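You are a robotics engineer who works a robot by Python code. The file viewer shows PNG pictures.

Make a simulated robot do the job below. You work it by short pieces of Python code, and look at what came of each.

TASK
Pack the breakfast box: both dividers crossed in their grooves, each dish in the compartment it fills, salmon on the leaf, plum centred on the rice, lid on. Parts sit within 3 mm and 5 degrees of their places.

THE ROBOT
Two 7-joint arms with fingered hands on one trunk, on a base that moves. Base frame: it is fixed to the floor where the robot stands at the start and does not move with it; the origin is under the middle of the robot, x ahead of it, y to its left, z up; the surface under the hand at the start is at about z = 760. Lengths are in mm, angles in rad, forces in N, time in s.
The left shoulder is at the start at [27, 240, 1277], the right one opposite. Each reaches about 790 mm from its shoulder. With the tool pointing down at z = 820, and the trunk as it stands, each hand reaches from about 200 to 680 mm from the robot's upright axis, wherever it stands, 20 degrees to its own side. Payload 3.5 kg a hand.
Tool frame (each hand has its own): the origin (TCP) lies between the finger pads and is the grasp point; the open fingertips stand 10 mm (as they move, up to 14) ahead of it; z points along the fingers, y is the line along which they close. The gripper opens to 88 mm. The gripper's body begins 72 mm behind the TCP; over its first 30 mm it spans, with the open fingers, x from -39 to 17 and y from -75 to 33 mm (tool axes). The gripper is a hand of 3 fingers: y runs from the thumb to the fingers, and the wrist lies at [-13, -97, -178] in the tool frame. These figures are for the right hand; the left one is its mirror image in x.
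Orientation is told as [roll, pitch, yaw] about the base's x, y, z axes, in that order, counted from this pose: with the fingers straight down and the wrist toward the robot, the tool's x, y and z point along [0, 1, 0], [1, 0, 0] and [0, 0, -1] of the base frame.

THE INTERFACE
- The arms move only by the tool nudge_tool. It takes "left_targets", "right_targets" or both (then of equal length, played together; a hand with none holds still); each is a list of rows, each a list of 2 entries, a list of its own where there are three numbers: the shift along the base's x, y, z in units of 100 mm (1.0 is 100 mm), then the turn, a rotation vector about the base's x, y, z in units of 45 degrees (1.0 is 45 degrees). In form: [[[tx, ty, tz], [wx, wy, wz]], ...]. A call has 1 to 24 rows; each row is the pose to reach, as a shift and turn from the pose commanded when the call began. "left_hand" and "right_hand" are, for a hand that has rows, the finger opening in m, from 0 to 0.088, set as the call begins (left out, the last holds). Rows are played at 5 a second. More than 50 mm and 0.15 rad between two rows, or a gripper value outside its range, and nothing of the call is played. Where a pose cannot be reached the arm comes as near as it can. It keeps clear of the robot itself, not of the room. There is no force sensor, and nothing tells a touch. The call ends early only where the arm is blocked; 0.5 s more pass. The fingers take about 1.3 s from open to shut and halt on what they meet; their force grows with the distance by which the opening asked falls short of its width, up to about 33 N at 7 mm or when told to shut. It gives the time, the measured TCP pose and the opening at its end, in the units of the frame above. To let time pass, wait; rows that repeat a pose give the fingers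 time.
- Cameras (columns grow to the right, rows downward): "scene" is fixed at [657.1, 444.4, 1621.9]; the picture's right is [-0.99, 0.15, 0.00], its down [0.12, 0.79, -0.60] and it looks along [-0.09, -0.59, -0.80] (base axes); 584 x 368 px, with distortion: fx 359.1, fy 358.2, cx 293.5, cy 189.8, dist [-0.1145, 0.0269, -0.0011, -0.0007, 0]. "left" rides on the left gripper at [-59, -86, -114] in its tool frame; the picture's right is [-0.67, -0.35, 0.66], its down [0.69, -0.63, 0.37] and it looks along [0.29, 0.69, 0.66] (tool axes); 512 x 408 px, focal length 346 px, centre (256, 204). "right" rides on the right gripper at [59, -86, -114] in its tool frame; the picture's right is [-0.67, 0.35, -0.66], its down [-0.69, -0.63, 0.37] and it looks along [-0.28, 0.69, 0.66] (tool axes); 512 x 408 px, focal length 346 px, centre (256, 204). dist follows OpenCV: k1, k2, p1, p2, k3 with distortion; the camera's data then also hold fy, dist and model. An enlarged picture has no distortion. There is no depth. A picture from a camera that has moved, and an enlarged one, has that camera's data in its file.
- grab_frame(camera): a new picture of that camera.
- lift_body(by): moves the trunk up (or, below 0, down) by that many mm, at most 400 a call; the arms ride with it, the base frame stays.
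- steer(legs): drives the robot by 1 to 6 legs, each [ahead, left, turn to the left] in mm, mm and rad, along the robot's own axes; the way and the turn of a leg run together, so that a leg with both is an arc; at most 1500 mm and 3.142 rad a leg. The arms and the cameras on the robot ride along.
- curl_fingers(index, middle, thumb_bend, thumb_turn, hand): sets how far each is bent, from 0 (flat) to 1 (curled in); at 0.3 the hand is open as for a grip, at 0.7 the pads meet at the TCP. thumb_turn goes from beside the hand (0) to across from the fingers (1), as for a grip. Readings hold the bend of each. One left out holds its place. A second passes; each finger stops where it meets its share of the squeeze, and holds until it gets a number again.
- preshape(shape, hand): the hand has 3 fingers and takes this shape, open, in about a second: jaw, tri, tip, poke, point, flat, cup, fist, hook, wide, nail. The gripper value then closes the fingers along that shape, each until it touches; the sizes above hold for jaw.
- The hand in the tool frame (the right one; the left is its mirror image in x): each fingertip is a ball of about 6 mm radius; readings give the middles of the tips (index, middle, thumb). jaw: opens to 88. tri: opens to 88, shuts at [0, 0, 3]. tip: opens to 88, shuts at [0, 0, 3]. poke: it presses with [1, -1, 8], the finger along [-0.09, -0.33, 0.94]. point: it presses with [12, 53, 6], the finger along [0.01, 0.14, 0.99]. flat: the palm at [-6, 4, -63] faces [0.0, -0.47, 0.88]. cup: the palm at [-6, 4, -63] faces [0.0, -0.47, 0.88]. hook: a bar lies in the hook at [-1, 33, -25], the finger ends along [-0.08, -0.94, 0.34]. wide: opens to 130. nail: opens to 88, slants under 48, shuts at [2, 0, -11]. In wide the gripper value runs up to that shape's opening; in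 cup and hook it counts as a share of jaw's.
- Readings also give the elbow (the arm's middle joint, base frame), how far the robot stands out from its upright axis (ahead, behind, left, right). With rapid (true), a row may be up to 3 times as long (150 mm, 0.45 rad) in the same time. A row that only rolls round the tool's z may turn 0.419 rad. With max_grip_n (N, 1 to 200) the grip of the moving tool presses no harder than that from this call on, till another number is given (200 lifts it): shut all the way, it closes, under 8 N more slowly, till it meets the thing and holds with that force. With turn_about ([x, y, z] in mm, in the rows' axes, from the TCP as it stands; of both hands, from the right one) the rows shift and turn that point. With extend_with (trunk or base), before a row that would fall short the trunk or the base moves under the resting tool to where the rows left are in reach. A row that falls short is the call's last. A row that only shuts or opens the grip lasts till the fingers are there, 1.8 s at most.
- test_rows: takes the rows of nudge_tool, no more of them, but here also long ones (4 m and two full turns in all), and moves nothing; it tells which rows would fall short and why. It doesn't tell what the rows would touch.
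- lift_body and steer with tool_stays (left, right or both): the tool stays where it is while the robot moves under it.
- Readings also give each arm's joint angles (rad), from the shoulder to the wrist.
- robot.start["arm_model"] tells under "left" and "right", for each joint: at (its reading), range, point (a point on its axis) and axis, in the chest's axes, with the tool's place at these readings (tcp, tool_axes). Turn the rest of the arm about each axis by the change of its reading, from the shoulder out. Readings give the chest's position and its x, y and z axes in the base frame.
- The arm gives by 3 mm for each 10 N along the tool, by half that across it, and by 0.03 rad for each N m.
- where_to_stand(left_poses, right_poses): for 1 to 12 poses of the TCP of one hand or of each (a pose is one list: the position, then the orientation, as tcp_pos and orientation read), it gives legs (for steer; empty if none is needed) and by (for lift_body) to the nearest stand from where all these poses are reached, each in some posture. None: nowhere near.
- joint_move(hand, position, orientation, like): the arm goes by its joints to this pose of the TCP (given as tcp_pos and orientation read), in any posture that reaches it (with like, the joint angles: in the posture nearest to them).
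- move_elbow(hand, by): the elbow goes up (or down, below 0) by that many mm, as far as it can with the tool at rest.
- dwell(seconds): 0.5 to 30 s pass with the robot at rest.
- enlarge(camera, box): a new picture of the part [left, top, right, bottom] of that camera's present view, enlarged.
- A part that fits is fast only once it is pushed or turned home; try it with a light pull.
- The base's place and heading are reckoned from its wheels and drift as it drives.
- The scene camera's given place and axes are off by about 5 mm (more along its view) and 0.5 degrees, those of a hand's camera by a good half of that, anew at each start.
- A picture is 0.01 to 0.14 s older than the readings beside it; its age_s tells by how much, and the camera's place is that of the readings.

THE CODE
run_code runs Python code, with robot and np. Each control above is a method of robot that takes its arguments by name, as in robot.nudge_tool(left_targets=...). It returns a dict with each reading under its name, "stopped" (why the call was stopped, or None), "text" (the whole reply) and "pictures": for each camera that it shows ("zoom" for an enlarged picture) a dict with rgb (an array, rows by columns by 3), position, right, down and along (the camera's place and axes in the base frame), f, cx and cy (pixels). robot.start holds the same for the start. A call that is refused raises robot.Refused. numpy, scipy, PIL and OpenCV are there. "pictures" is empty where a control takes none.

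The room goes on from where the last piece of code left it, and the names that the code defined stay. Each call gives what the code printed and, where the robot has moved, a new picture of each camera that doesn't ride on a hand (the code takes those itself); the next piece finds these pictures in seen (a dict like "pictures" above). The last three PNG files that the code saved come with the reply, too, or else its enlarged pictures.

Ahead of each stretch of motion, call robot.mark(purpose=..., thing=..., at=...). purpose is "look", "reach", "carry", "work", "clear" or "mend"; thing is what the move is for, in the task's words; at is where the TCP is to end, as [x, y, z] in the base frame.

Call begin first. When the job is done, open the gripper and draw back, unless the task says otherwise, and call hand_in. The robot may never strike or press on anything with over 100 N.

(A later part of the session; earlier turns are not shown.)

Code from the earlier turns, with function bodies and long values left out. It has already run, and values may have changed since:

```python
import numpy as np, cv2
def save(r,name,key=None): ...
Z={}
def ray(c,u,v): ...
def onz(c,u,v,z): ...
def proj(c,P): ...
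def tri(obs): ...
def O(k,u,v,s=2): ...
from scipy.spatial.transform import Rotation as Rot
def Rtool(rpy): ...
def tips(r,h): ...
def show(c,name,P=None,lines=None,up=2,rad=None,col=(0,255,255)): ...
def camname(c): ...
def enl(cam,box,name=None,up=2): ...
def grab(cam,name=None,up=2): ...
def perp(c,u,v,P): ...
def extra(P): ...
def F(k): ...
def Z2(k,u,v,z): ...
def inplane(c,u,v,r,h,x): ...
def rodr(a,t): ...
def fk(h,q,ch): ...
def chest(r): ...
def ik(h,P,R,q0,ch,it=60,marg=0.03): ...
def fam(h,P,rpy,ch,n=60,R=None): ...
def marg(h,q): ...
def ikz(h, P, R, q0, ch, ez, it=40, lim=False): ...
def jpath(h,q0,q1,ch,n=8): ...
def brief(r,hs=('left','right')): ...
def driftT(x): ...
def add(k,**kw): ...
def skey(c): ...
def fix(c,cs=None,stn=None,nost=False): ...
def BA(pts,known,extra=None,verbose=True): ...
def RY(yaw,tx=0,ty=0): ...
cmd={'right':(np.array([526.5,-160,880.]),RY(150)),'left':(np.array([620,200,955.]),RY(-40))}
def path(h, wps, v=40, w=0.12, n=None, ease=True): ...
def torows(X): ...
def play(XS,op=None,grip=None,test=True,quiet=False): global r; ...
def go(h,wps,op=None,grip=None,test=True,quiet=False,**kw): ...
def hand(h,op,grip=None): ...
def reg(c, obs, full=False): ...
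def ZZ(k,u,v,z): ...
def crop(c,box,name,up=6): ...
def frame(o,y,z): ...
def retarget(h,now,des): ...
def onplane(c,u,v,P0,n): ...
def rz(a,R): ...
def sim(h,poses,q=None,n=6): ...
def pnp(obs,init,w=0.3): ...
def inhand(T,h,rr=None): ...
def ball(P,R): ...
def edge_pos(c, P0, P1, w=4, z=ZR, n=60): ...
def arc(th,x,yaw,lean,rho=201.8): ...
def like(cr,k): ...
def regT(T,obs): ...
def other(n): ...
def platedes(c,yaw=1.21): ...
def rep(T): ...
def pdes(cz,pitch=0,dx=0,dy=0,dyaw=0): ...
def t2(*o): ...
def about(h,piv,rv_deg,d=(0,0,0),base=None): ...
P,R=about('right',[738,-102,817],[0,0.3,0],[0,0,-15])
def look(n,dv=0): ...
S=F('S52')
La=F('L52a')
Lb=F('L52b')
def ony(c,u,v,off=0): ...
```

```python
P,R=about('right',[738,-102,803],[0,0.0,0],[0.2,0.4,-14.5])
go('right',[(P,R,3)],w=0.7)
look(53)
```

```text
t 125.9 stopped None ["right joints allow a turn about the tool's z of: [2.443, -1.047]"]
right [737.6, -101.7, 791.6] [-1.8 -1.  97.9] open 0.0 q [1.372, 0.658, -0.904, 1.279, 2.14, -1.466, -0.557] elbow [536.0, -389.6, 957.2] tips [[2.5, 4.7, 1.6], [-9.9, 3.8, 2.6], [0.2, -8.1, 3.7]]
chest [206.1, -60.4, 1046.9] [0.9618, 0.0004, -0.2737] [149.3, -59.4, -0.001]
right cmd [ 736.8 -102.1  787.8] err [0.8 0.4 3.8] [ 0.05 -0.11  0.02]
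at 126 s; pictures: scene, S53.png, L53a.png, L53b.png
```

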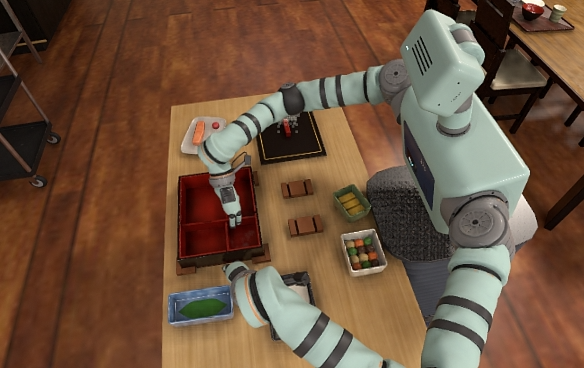

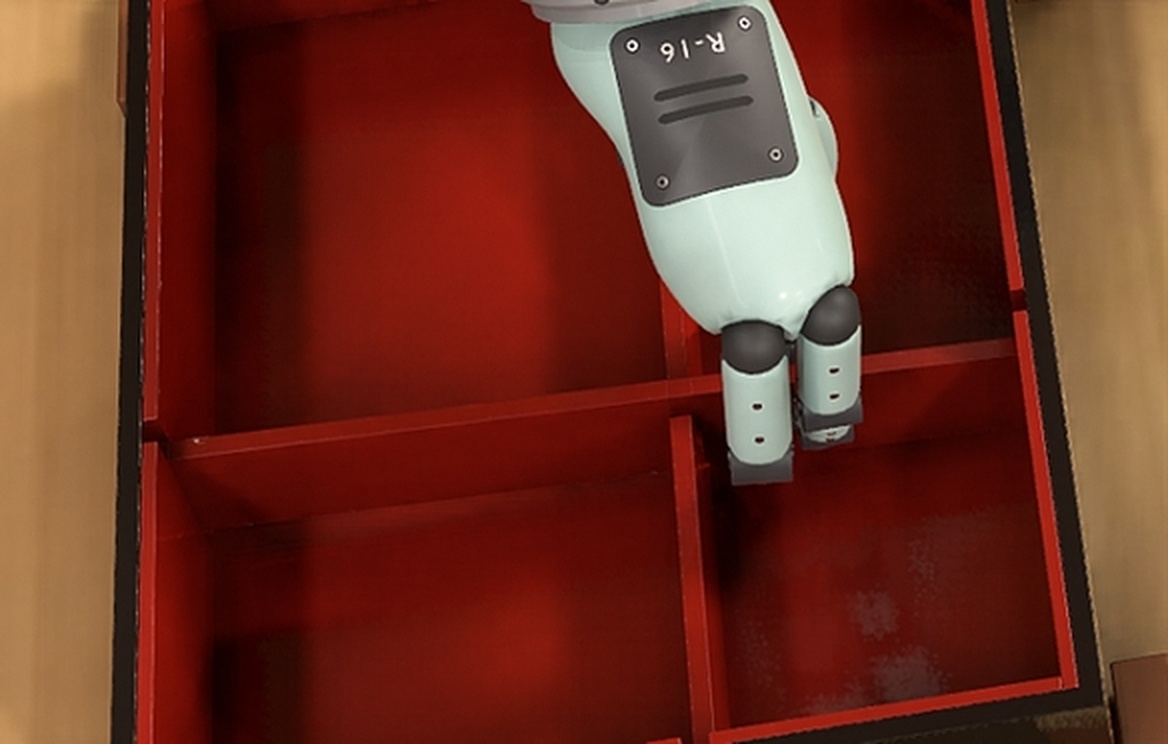

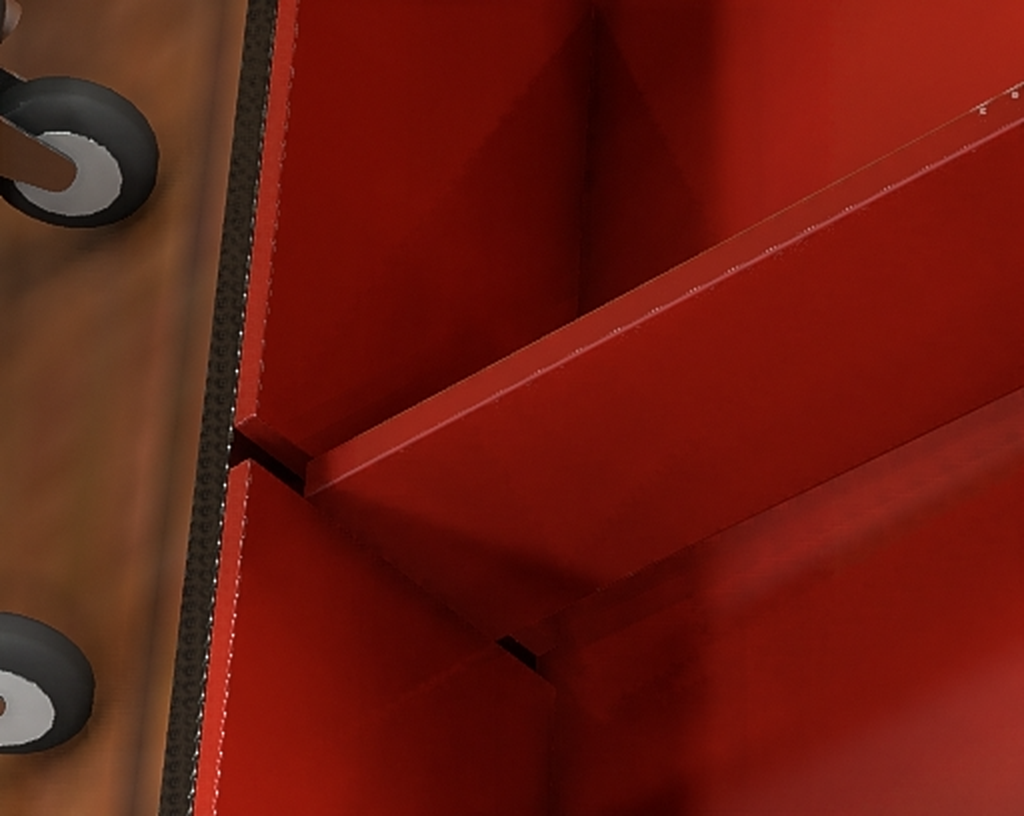

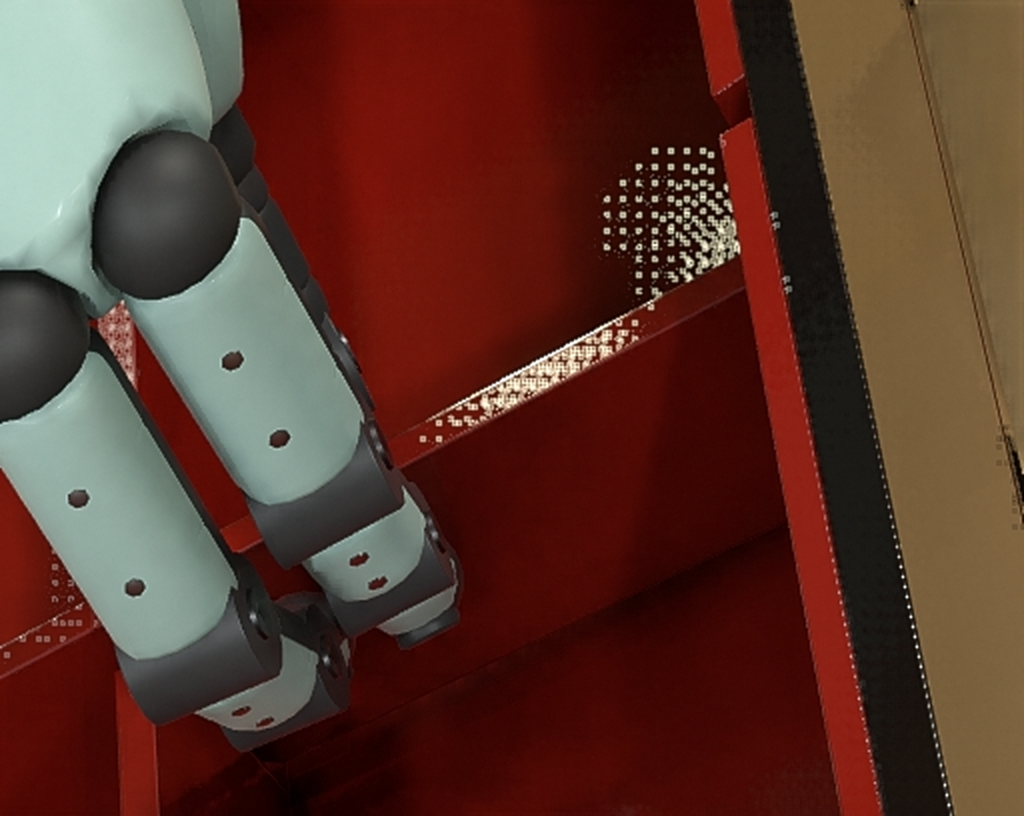

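```python
S=F('S53');La=F('L53a');Lb=F('L53b')
print('groove',t2((La,251,460),(S,158,443)),t2((Lb,720,136),(S,1014,312)))
print('L top +y edge',ony(La,311,495),ony(La,1020,119),ony(Lb,403,467),ony(Lb,745,289))
print('S top +y edge',ony(S,174,458),ony(S,667,396),ony(S,870,372),ony(S,1016,354))
print(t2((La,311,495),(S,174,458)))
```

```text
groove (array([880. , -95.3, 819.7]), [0.8, 0.8]) (array([684. , -98.9, 820.7]), [0.4, 0.4])
L top +y edge [879.  -96.6 811.2] [785.5 -99.  806.6] [ 727.6 -100.5  803.1] [ 689.6 -101.5  800.8]
S top +y edge [879.4 -96.6 809.6] [767.3 -99.5 803.6] [ 720.1 -100.7  800.5] [ 685.7 -101.6  798.5]
(array([878.7, -95.7, 811.5]), [0.4, 0.4])
at 126 s; pictures: none, as the robot has not moved
```

```python
P0,R0=cmd['right']
print(sim('right',[(np.array([737,-102,830.]),R0),(np.array([835,-99.5,830.]),RY(80)),(np.array([835,-99.5,804.]),RY(80))]))
```

```text
right [ 737. -102.  830.] q [ 1.43  0.69 -0.9   1.3   2.2  -1.51 -0.5 ] e 0.0 elbow [ 545. -390.  975.] minz 956 marg 0.67
right [ 835. -100.  830.] q [ 1.61  0.46 -0.9   0.68  2.13 -1.47 -0.55] e 0.001 elbow [ 566. -309. 1003.] minz 978 marg 0.65
right [ 835. -100.  804.] q [ 1.58  0.43 -0.9   0.64  2.11 -1.43 -0.61] e 0.0 elbow [ 564. -304.  991.] minz 991 marg 0.6
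None
at 126 s; pictures: none, as the robot has not moved
```

```python
P0,R0=cmd['right']
robot.mark(purpose='clear',thing='short divider',at=[738,-101.5,826])
go('right',[(P0+[0,0,3],R0,1.5),(np.array([738,-101.5,826.]),RY(95),14)],op=14,quiet=True)
robot.mark(purpose='reach',thing='short divider',at=[835,-100,819])
go('right',[(np.array([800,-101,830.]),RY(87),30),(np.array([834,-100.3,821.]),RY(82),18)],op=0)
look(54)
```

```text
t 131.1 stopped None ["right joints allow a turn about the tool's z of: [2.443, 0.0]"]
right [834.4, -101.2, 819.6] [ 0.1  0.2 82.1] open 0.0 q [1.602, 0.445, -0.902, 0.649, 2.154, -1.484, -0.607] elbow [561.2, -308.1, 999.0] tips [[5.2, 1.8, 2.6], [-8.6, 1.9, 2.3], [-0.5, -3.5, 3.7]]
chest [207.0, -58.3, 1047.0] [0.9618, 0.0003, -0.2736] [149.2, -59.4, -0.001]
right cmd [ 834.  -100.3  821. ] err [ 0.4 -0.9 -1.4] [-0.16  0.08  0.1 ]
at 132 s; pictures: scene, S54.png, L54a.png, L54b.png
```

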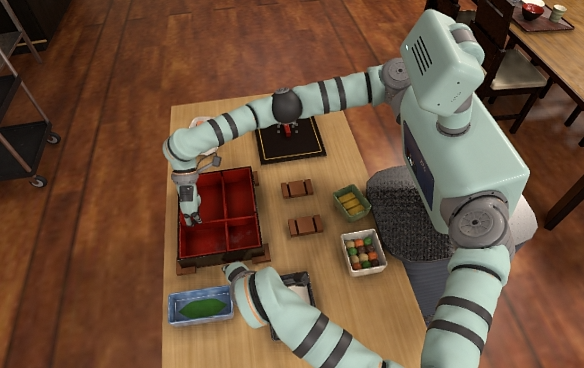

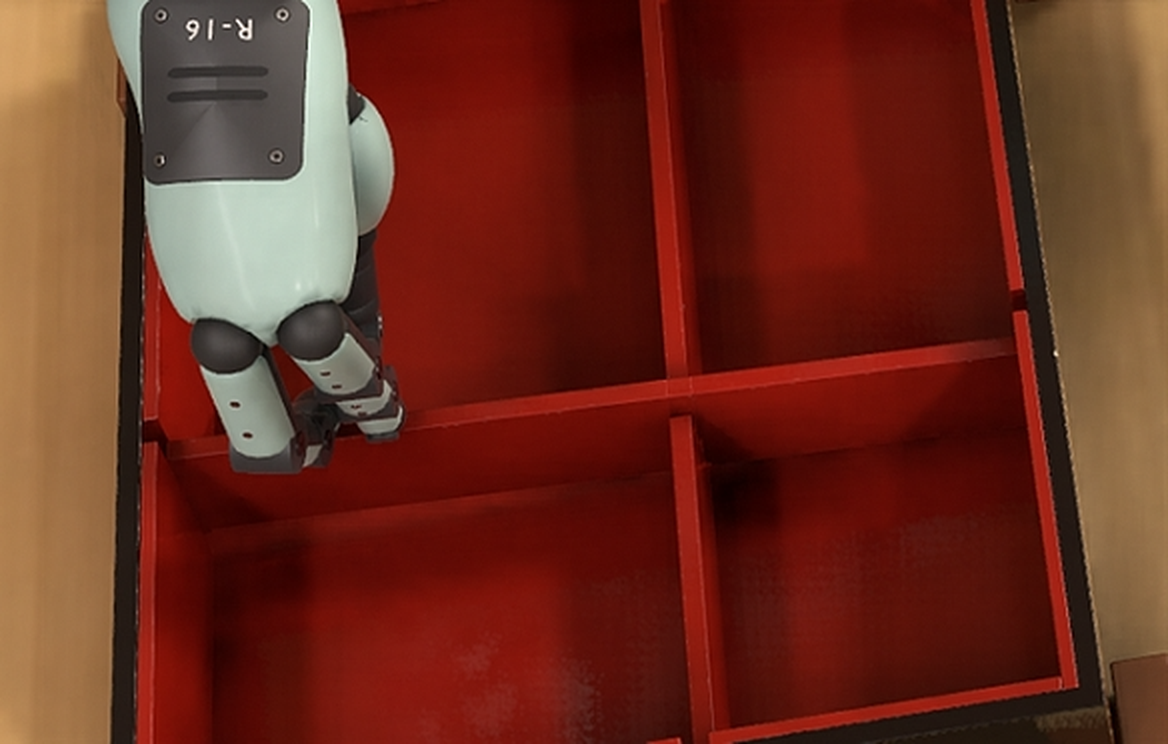

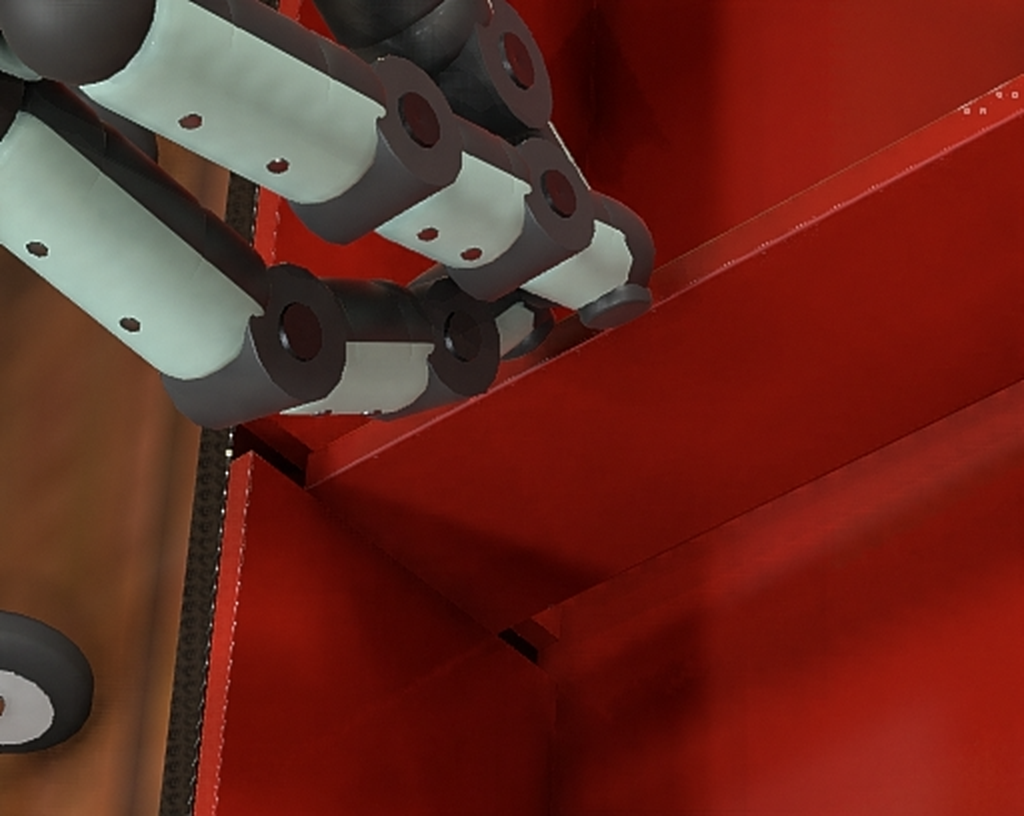

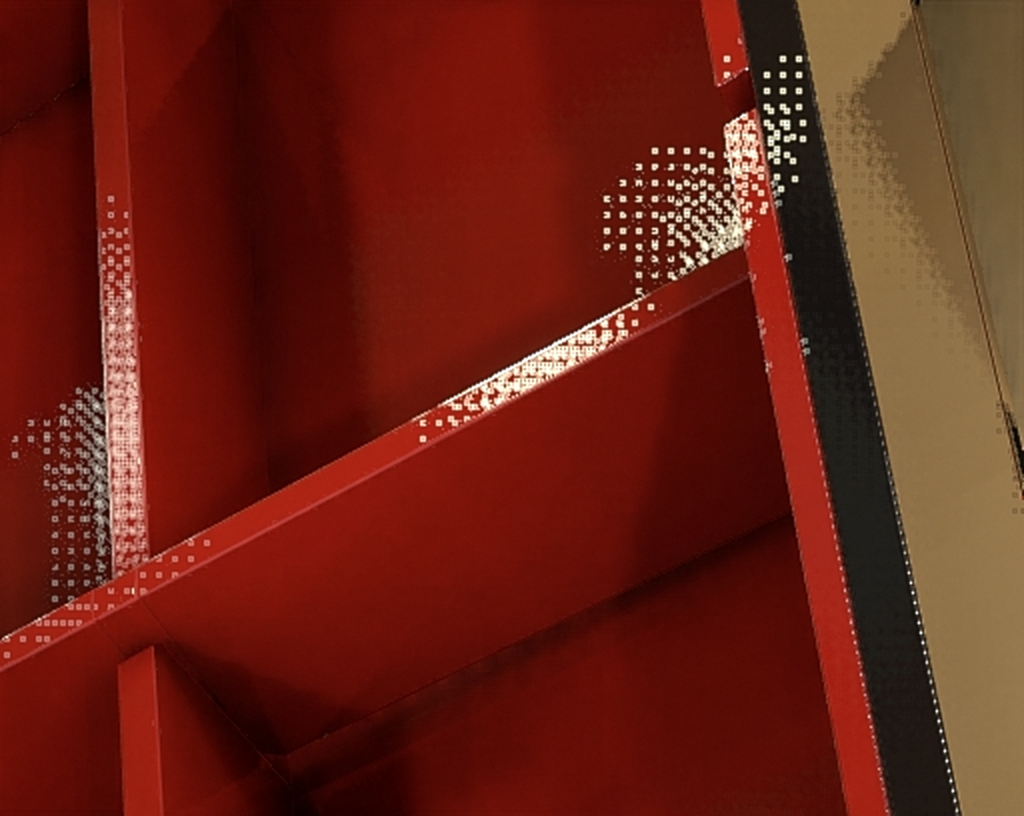

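```python
robot.mark(purpose='work',thing='short divider',at=[834,-98.8,805.5])
go('right',[(np.array([834,-98.8,817.]),RY(82),3),(np.array([834,-98.8,805.5]),RY(82),3)])
look(55)
```

```text
t 133.8 stopped None ["right joints allow a turn about the tool's z of: [2.443, 0.0]"]
right [833.9, -99.8, 807.8] [ 0.   0.2 82.1] open 0.0 q [1.585, 0.428, -0.901, 0.632, 2.136, -1.461, -0.634] elbow [562.8, -301.3, 993.9] tips [[5.0, 0.1, 3.2], [-10.0, 1.6, 3.2], [-1.6, -1.9, 1.0]]
chest [205.4, -59.8, 1047.6] [0.9621, 0.0002, -0.2727] [149.2, -59.4, -0.001]
right cmd [834.  -98.8 805.5] err [-0.1 -1.   2.3] [-0.17  0.02  0.1 ]
at 134 s; pictures: scene, S55.png, L55a.png, L55b.png
```

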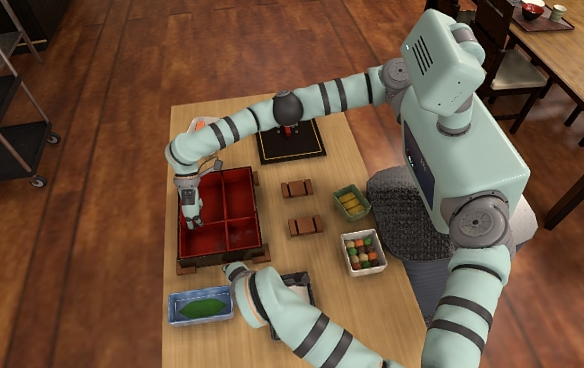

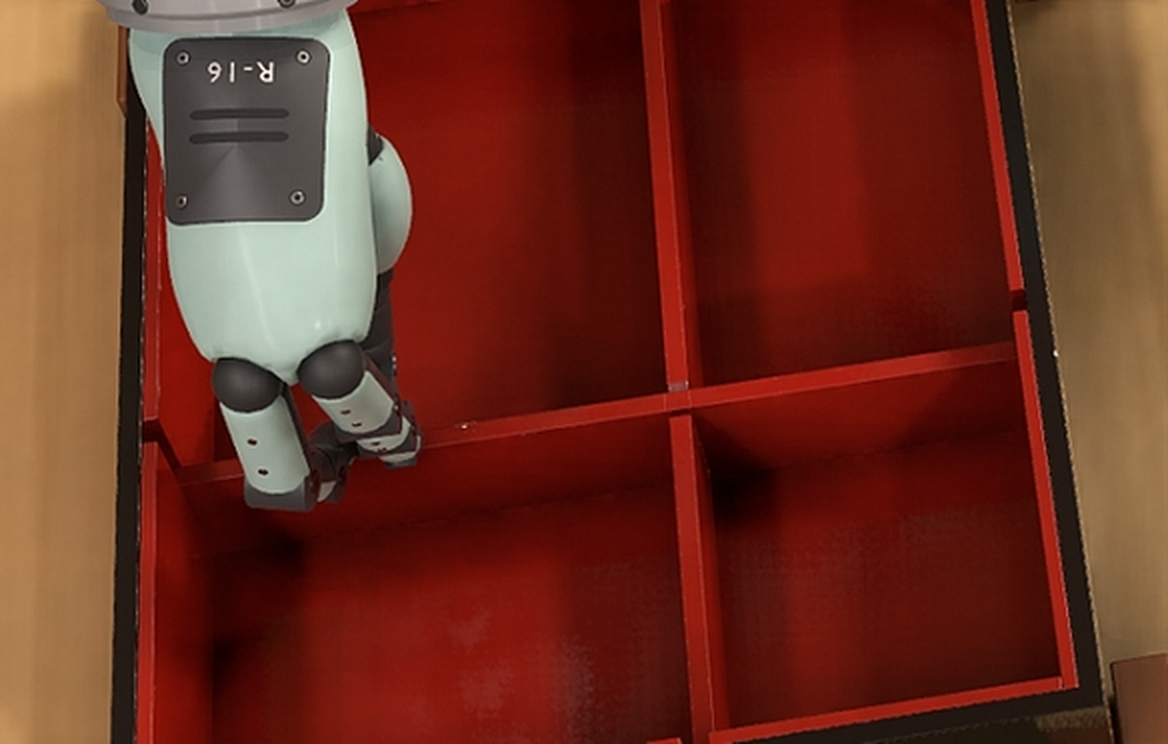

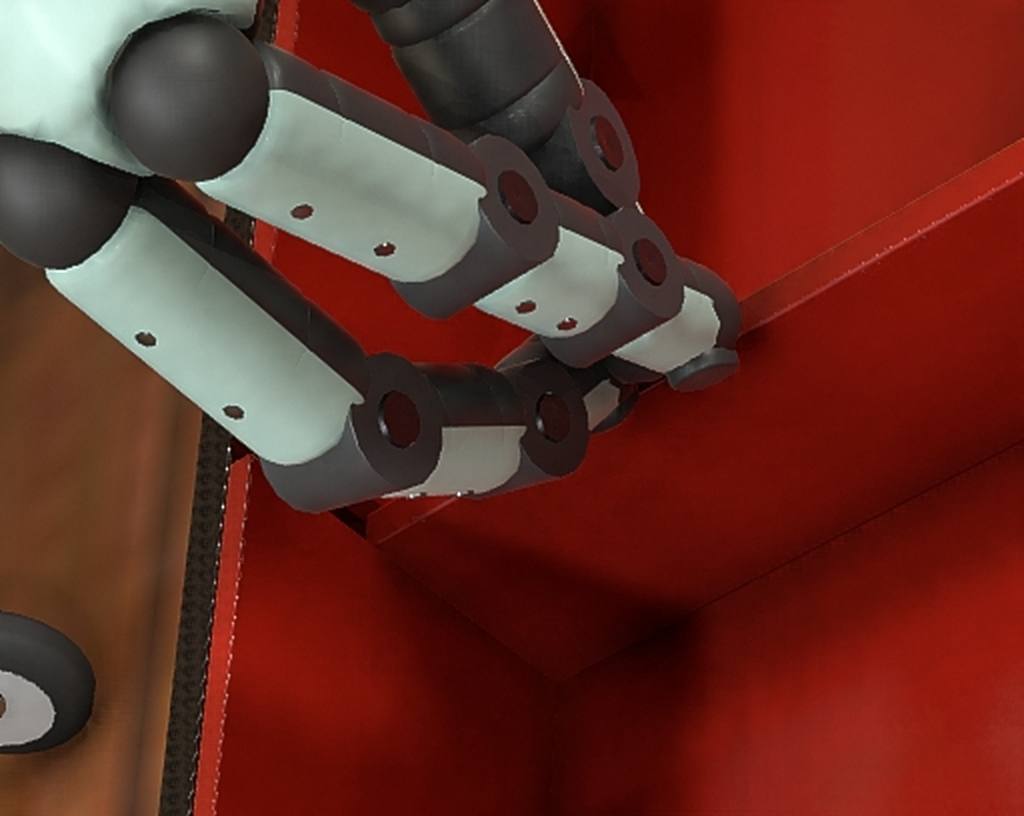

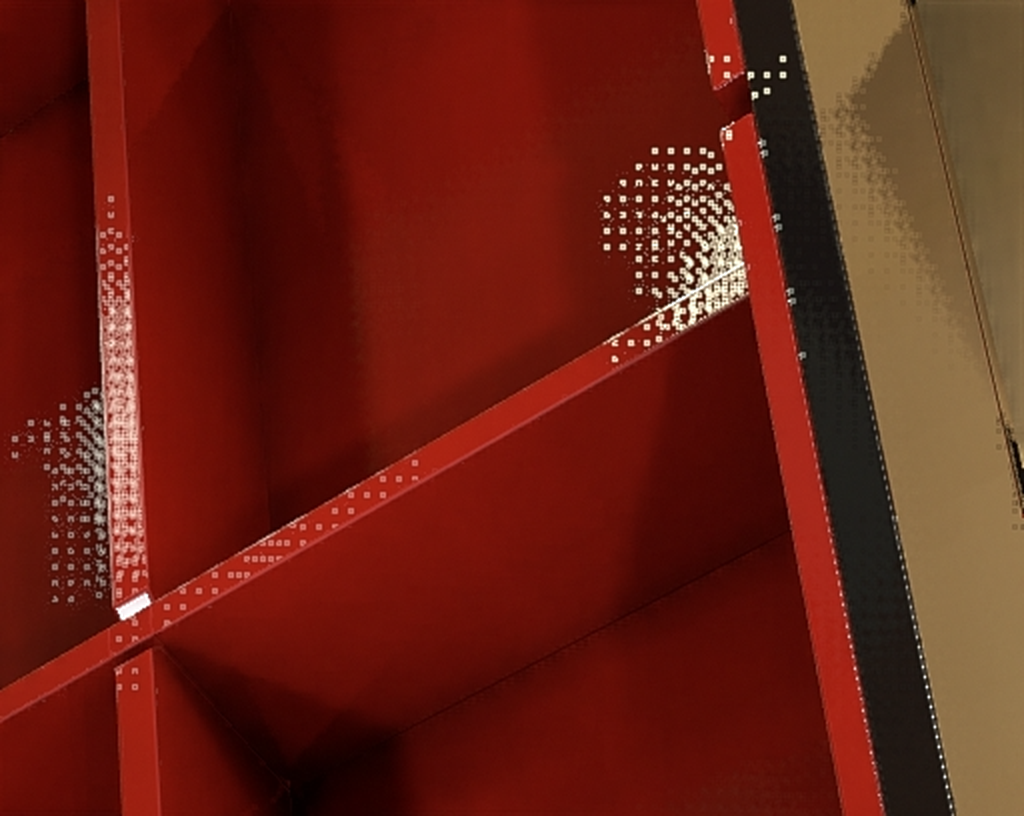

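```python
Z['L56']=grab('left','L56.png')
Z['S56']=enl('scene',[320,175,400,285],'S56.png')
Z['S56b']=enl('scene',[160,255,330,362],'S56b.png')
print([k for k in Z])
```

```text
['all', 'box', 'rack', 'R_rack', 'L_rack', 'S_rack', 'R_box', 'L_box', 'S_box', 'S_rice', 'S_leaf', 'S_veg', 'S_lid', 'S_plate', 'R_lid', 'L_rice', 'L_veg', 'R_egg', 'S_hR', 'S_hL', 'L0', 'R0', 'S_body', 'L1', 'R1', 'S_h1', 'L2', 'R2', 'L3', 'R3', 'S3', 'L3b', 'R3b', 'R4', 'S4', 'R5', 'S5', 'R6', 'L6', 'S6', 'S6a', 'S6b', 'L6a', 'R6b', 'R6c', 'S7a', 'S7b', 'L7a', 'S8a', 'S8b', 'R8', 'L8a', 'S9a', 'S9b', 'L9a', 'S10a', 'S10b', 'L10a', 'L10b', 'S11a', 'L11b', 'L11a', 'S12a', 'S12b', 'S13', 'R13', 'L13', 'S14', 'R14', 'S15', 'R15', 'R15b', 'S15a', 'S15b', 'S16', 'R16b', 'S17', 'R17', 'S18', 'R18', 'S18a', 'L18a', 'R18b', 'S19', 'R19', 'R19s', 'S20', 'R20', 'S20b', 'S20f', 'S20n', 'L20', 'R21', 'S22', 'R22', 'L22', 'S23', 'L24', 'S24', 'L24b', 'R24', 'S25', 'L25', 'L26', 'L27', 'S27', 'L28', 'R28', 'S28', 'S29', 'L29', 'R29', 'S30', 'R30', 'L30', 'S31', 'S31b', 'R31', 'S32', 'R32', 'L32', 'S32c', 'S33', 'S33b', 'R33', 'S34', 'S34b', 'R34', 'S35', 'R35', 'S36', 'L36', 'R36', 'L36b', 'L36c', 'L37', 'R37', 'L37c', 'R37b', 'L38', 'R38b', 'L38c', 'L39', 'L39c', 'L40', 'R40', 'S40', 'L41', 'R41', 'S41', 'L42', 'R42', 'S42', 'L43', 'R43', 'S43', 'L43b', 'R43b', 'L44', 'R44', 'S44', 'L45', 'S45', 'L45a', 'L45b', 'R45', 'S46', 'L46a', 'L46b', 'R46', 'S46a', 'L46c', 'S47', 'L47a', 'L47b', 'R47', 'L47', 'S48', 'L48a', 'L48b', 'L48c', 'S48a', 'R48', 'S49', 'L49a', 'L49b', 'L49c', 'R49', 'S50', 'L50a', 'L50b', 'S51', 'L51a', 'L51b', 'S52', 'L52a', 'L52b', 'S53', 'L53a', 'L53b', 'S54', 'L54a', 'L54b', 'S55', 'L55a', 'L55b', 'L56', 'S56', 'S56b']
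at 134 s; pictures: L56.png, S56.png, S56b.png
```

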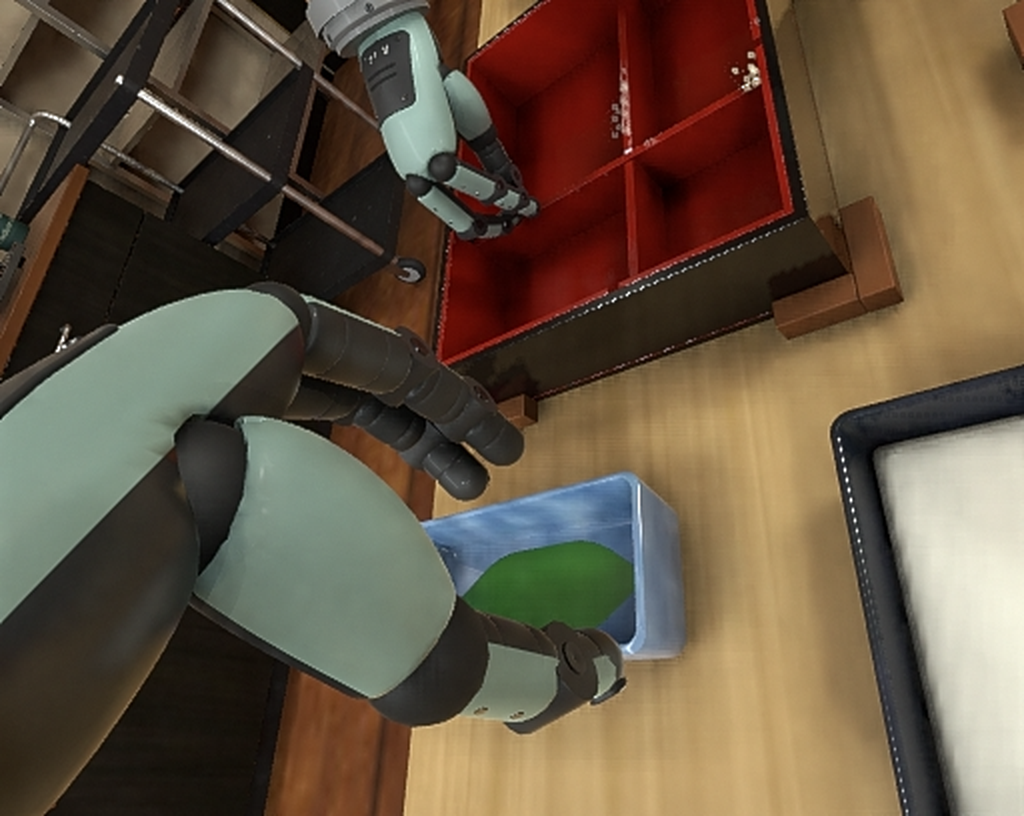

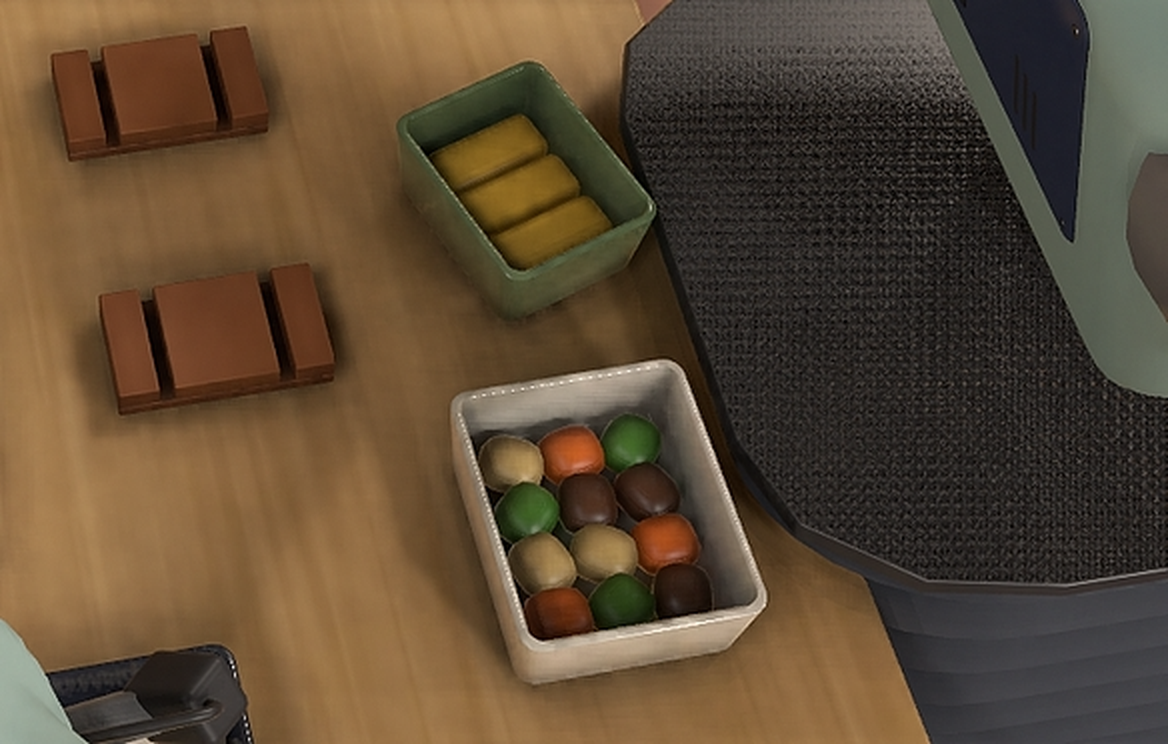

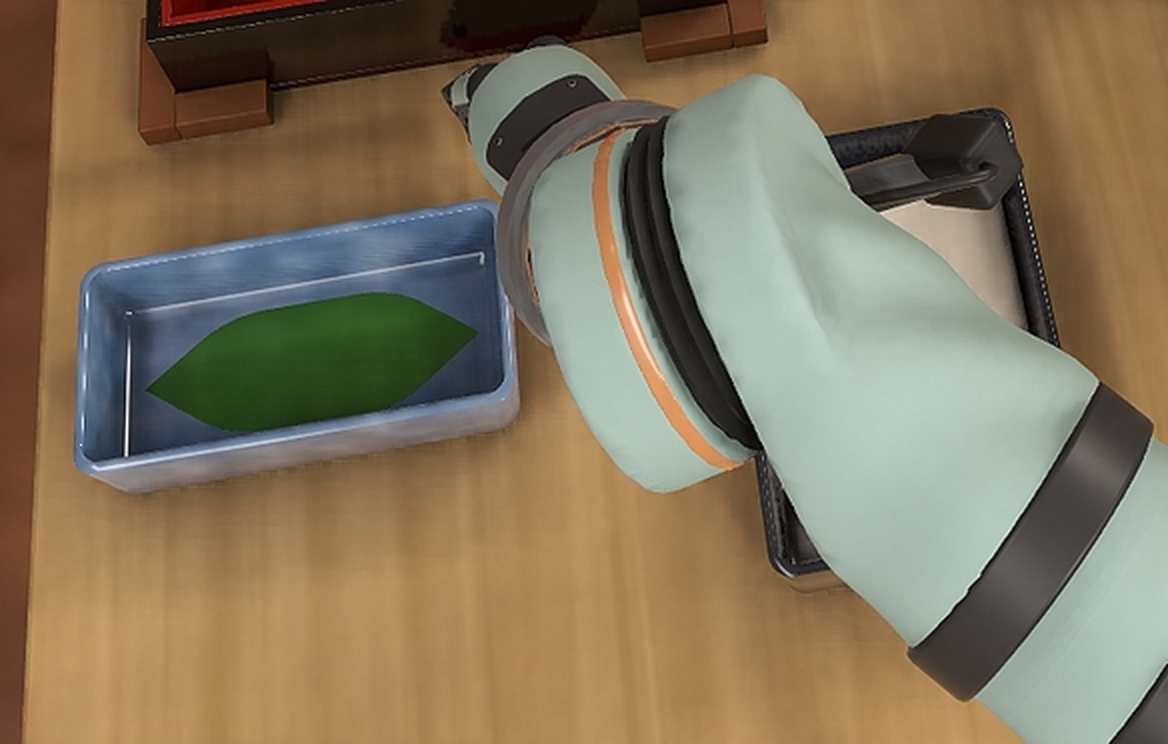

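```python
def rrect(c,yaw,L,W,rad=7,n=5):
    a=np.radians(yaw);Rz=np.array([[np.cos(a),-np.sin(a)],[np.sin(a),np.cos(a)]]);P=[]
    for k,(sx,sy) in enumerate([(1,1),(-1,1),(-1,-1),(1,-1)]):
        for t in np.linspace(0,np.pi/2,n)+k*np.pi/2: P.append([sx*(L/2-rad)+rad*np.cos(t),sy*(W/2-rad)+rad*np.sin(t)])
    P.append(P[0]);P=np.array(P)@Rz.T+np.array(c[:2]);return np.c_[P,np.full(len(P),c[2])]
Z['S56c']=enl('scene',[162,278,242,329],None)
Z['L56c']=enl('left',[200,215,360,342],None)
lines=[rrect([835.35,123.3,802],0.94,149,73),rrect([835.35,123.3,802],0.94,141,65,3),rrect([835.35,123.3,760.5],0.94,149,73)]
show(F('S56c'),'a.png',lines=lines);show(F('L56c'),'b.png',lines=lines)
show(F('L_rice'),'c.png')
```

```text
at 134 s; pictures: a.png, b.png, c.png
```

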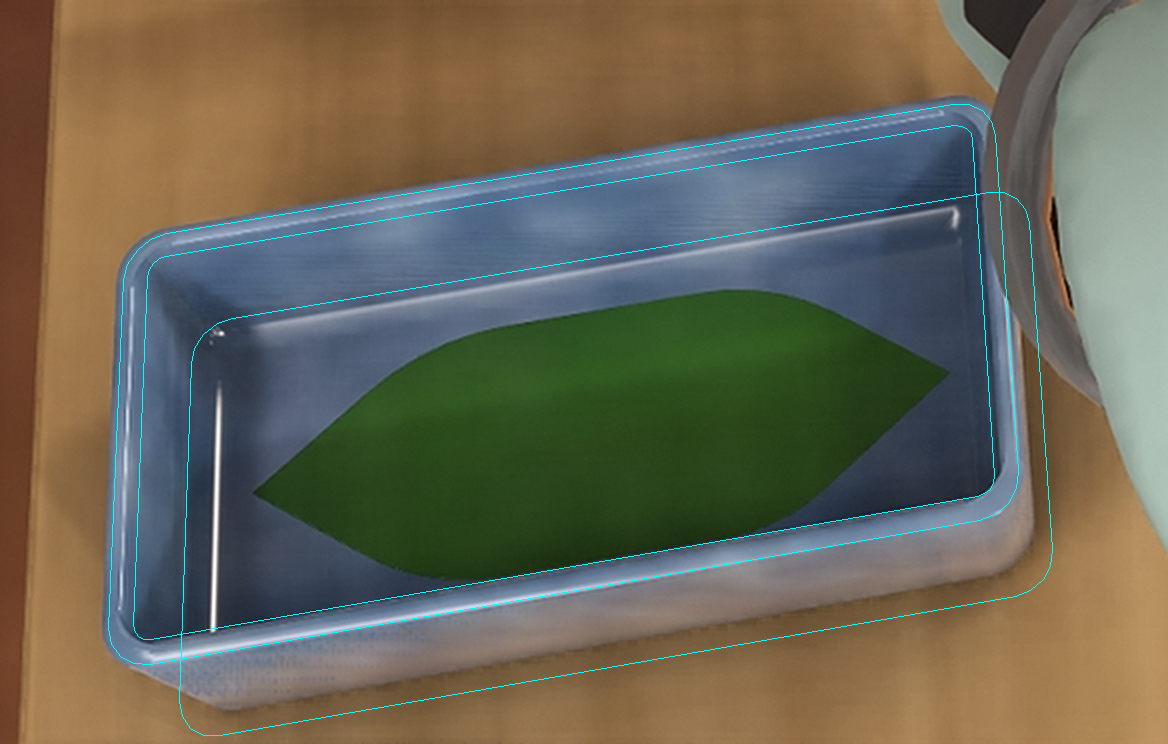

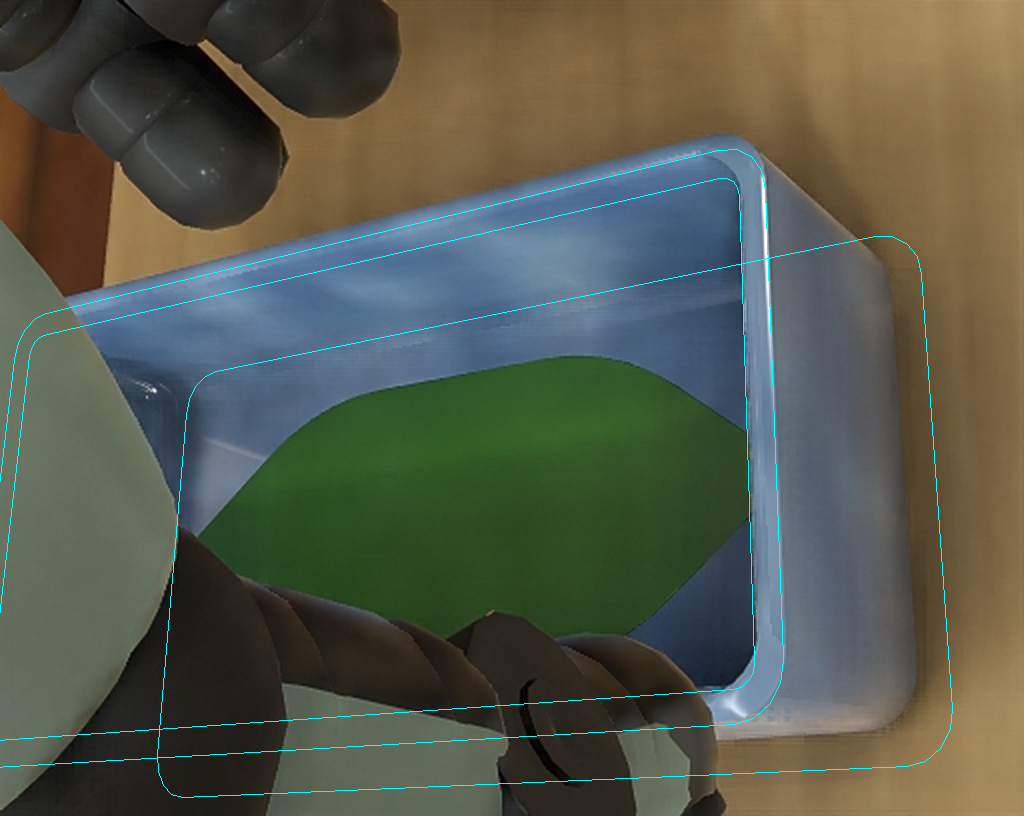

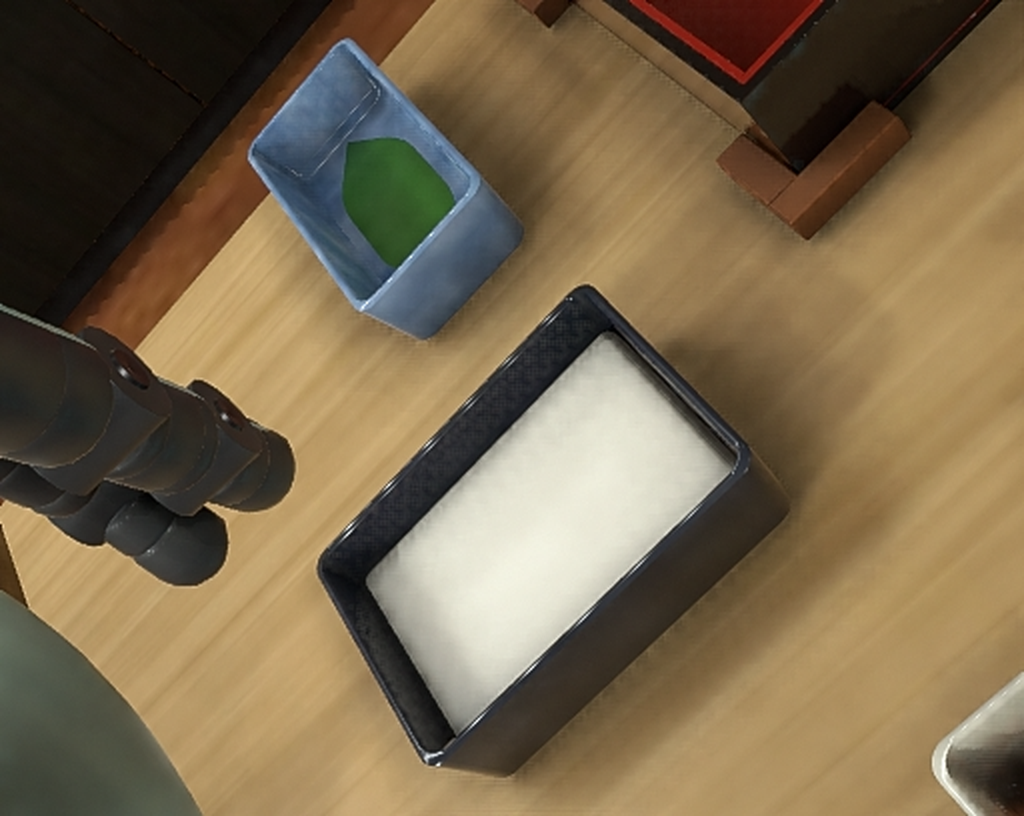

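```python
def tst(h,poses):
    P0,R0=cmd[h];rows=[]
    X=np.array([np.r_[np.array(P)-P0,Rot.from_matrix(R@R0.T).as_rotvec()] for P,R in poses])
    t=robot.test_rows(**{h+'_targets':torows(X)})['text'];print(h,t[:600])
A=lambda *a:np.array(a,float)
print('leaf');pl=[(A(835,123,860),RY(1)),(A(835,123,781),RY(1)),(A(835,123,860),RY(1)),(A(723,-182,860),RY(-89)),(A(723,-182,786),RY(-89))];sim('left',pl);tst('left',pl)
print('egg L');pl=[(A(412,-113,880),RY(-70)),(A(412,-113,797),RY(-70)),(A(412,-113,880),RY(-70)),(A(720,-52,880),RY(-89)),(A(720,-52,800),RY(-89))];sim('left',pl);tst('left',pl)
print('veg R');pl=[(A(835,-100,880),RY(82)),(A(421,43,880),RY(91)),(A(421,43,797),RY(91)),(A(421,43,880),RY(91)),(A(822,-50,880),RY(1)),(A(822,-50,800),RY(1))];sim('right',pl);tst('right',pl)
print('veg L');pl=[(A(421,43,880),RY(-89)),(A(421,43,797),RY(-89)),(A(421,43,880),RY(-89)),(A(822,-50,880),RY(1)),(A(822,-50,800),RY(1))];sim('left',pl);tst('left',pl)
print('rice R');pl=[(A(835,-100,880),RY(82)),(A(626,155,880),RY(91)),(A(626,155,785),RY(91)),(A(626,155,880),RY(91)),(A(825,-180,880),RY(91)),(A(825,-180,790),RY(91))];sim('right',pl);tst('right',pl)
```

```text
leaf
left [835. 123. 860.] q [ 1.52  0.94 -1.07  1.47  1.38 -1.44  1.35] e 0.0 elbow [ 526.  328. 1025.] minz 1025 marg 1.04
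left [835. 123. 781.] q [ 1.4   0.88 -1.11  1.42  1.21 -1.29  1.35] e 0.001 elbow [523. 323. 985.] minz 985 marg 1.09
left [835. 123. 860.] q [ 1.52  0.94 -1.07  1.47  1.38 -1.44  1.35] e 0.001 elbow [ 526.  328. 1025.] minz 992 marg 1.04
left [ 723. -182.  860.] q [ 1.65  0.31 -0.98  1.07  1.98 -1.39 -0.18] e 0.0 elbow [ 564.  143. 1002.] minz 1000 marg 0.71
left [ 723. -182.  786.] q [ 1.53  0.26 -1.01  1.01  1.88 -1.28 -0.3 ] e 0.001 elbow [553. 139. 962.] minz 962 marg 0.66
left every row is in reach
left fingertips at the last pose, as now bent (base frame): [[719.0, -211.0, 783.0], [733.0, -212.0, 783.0], [722.0, -152.0, 783.0]]
egg L
left [ 412. -113.  880.] q [ 1.04  0.07 -0.8   2.48  1.99 -2.83  1.82] e 0.027 elbow [470. 130. 829.] minz 825 marg 0.03
left [ 412. -113.  797.] q [ 0.43 -0.06 -0.84  2.46  1.25 -2.57  0.95] e 0.0 elbow [304. 130. 744.] minz 744 marg 0.05
left [ 412. -113.  880.] q [ 1.04  0.07 -0.8   2.48  1.99 -2.83  1.82] e 0.027 elbow [470. 130. 829.] minz 748 marg 0.03
left [720. -52. 880.] q [ 1.26 -0.11  0.23  1.41  1.81 -2.83  0.3 ] e 0.0 elbow [504.  85. 886.] minz 808 marg 0.03
left [720. -52. 800.] q [ 1.14 -0.23  0.35  1.37  1.36 -2.56 -0.16] e 0.0 elbow [471.  64. 856.] minz 856 marg 0.17
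left left hand would fall short: row 1 (row 1: joint 4, 6 at its end (1 is at the shoulder); short by 63.0 mm and 0.035 rad; another posture of the arm reaches the last pose; with extend_with the robot looks for a place from which the rows are in reach)
left fingertips at the last pose, as now bent (base frame): [[716.0, -81.0, 797.0], [730.0, -82.0, 797.0], [719.0, -22.0, 797.0]]
veg R
right [ 835. -100.  880.] q [ 1.69  0.47 -0.89  0.65  2.21 -1.58 -0.52] e 0.0 elbow [ 569. -305. 1031.] minz 1000 marg 0.62
right [421.  43. 880.] q [ 1.72  0.49 -1.2   2.3   1.55 -1.33  1.01] e 0.001 elbow [ 569. -307. 1032.] minz 1008 marg 0.21
right [421.  43. 797.] q [ 1.5   0.45 -1.35  2.26  1.29 -1.29  0.94] e 0.0 elbow [ 554. -315.  960.] minz 960 marg 0.25
right [421.  43. 880.] q [ 1.71  0.49 -1.2   2.3   1.55 -1.33  1.01] e 0.0 elbow [ 569. -307. 1032.] minz 971 marg 0.21
right [822. -50. 880.] q [ 1.79  0.51 -1.27  1.24  1.43 -1.54  1.61] e 0.0 elbow [ 570. -306. 1056.] minz 1036 marg 0.92
right [822. -50. 800.] q [ 1.67  0.46 -1.33  1.2   1.27 -1.4   1.62] e 0.001 elbow [ 567. -302. 1013.] minz 1013 marg 0.86
right every row is in reach
right fingertips at the last pose, as now bent (base frame): [[823.0, -45.0, 797.0], [824.0, -60.0, 797.0], [821.0, -52.0, 798.0]]
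veg L
left [421.  43. 880.] q [ 0.8   0.39 -0.15  2.48  2.72 -2.83  1.22] e 0.181 elbow [436. 258. 808.] minz 808 marg 0.03
left [421.  43. 797.] q [ 0.39  0.23 -0.19  2.48  2.31 -2.83  0.74] e 0.135 elbow [313. 234. 746.] minz 746 marg 0.03
left [421.  43. 880.] q [ 0.8   0.39 -0.15  2.48  2.72 -2.83  1.22] e 0.181 elbow [436. 258. 808.] minz 753 marg 0.03
left [822. -50. 880.] q [ 1.34  0.03 -0.19  1.26  0.68 -2.05  1.23] e 0.0 elbow [525. 105. 910.] minz 807 marg 0.43
left [822. -50. 800.] q [ 1.22  0.06 -0.31  1.22  0.59 -1.82  1.19] e 0.001 elbow [509. 122. 877.] minz 877 marg 0.46
left left hand would fall short: row 1, 2, 3, 4 (row 1: joint 4 at its end (1 is at the shoulder); short by 82.0 mm and 0.14 rad; another posture of the arm reaches the last pose; with extend_with the robot looks for a place from which the rows are in reach)
left fingertips at the last pose, as now bent (base frame): [[851.0, -54.0, 797.0], [852.0, -40.0, 797.0], [792.0, -51.0, 797.0]]
rice R
right [ 835. -100.  880.] q [ 1.69  0.47 -0.89  0.65  2.21 -1.58 -0.52] e 0.0 elbow [ 569. -305. 1031.] minz 1000 marg 0.62
right [626. 155. 880.] q [ 1.77  0.19 -1.11  1.24  1.89 -1.26  0.12] e 0.0 elbow [ 558. -215. 1025.] minz 1017 marg 0.59
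right [626. 155. 785.] q [ 1.6   0.13 -1.18  1.17  1.74 -1.13 -0.01] e 0.0 elbow [ 546. -213.  969.] minz 969 marg 0.53
right [626. 155. 880.] q [ 1.77  0.19 -1.1   1.24  1.89 -1.27  0.12] e 0.0 elbow [ 558. -215. 1024.] minz 978 marg 0.59
right [ 825. -180.  880.] q [ 1.64  0.62 -0.87  0.68  2.38 -1.78 -0.66] e 0.0 elbow [ 563. -351. 1030.] minz 1012 marg 0.48
right [ 825. -180.  790.] q [ 1.52  0.53 -0.87  0.58  2.29 -1.64 -0.86] e 0.0 elbow [ 559. -338.  987.] minz 987 marg 0.55
right every row is in reach
right fingertips at the last pose, as now bent (base frame): [[821.0, -180.0, 787.0], [836.0, -179.0, 787.0], [828.0, -182.0, 788.0]]
at 134 s; pictures: scene
```

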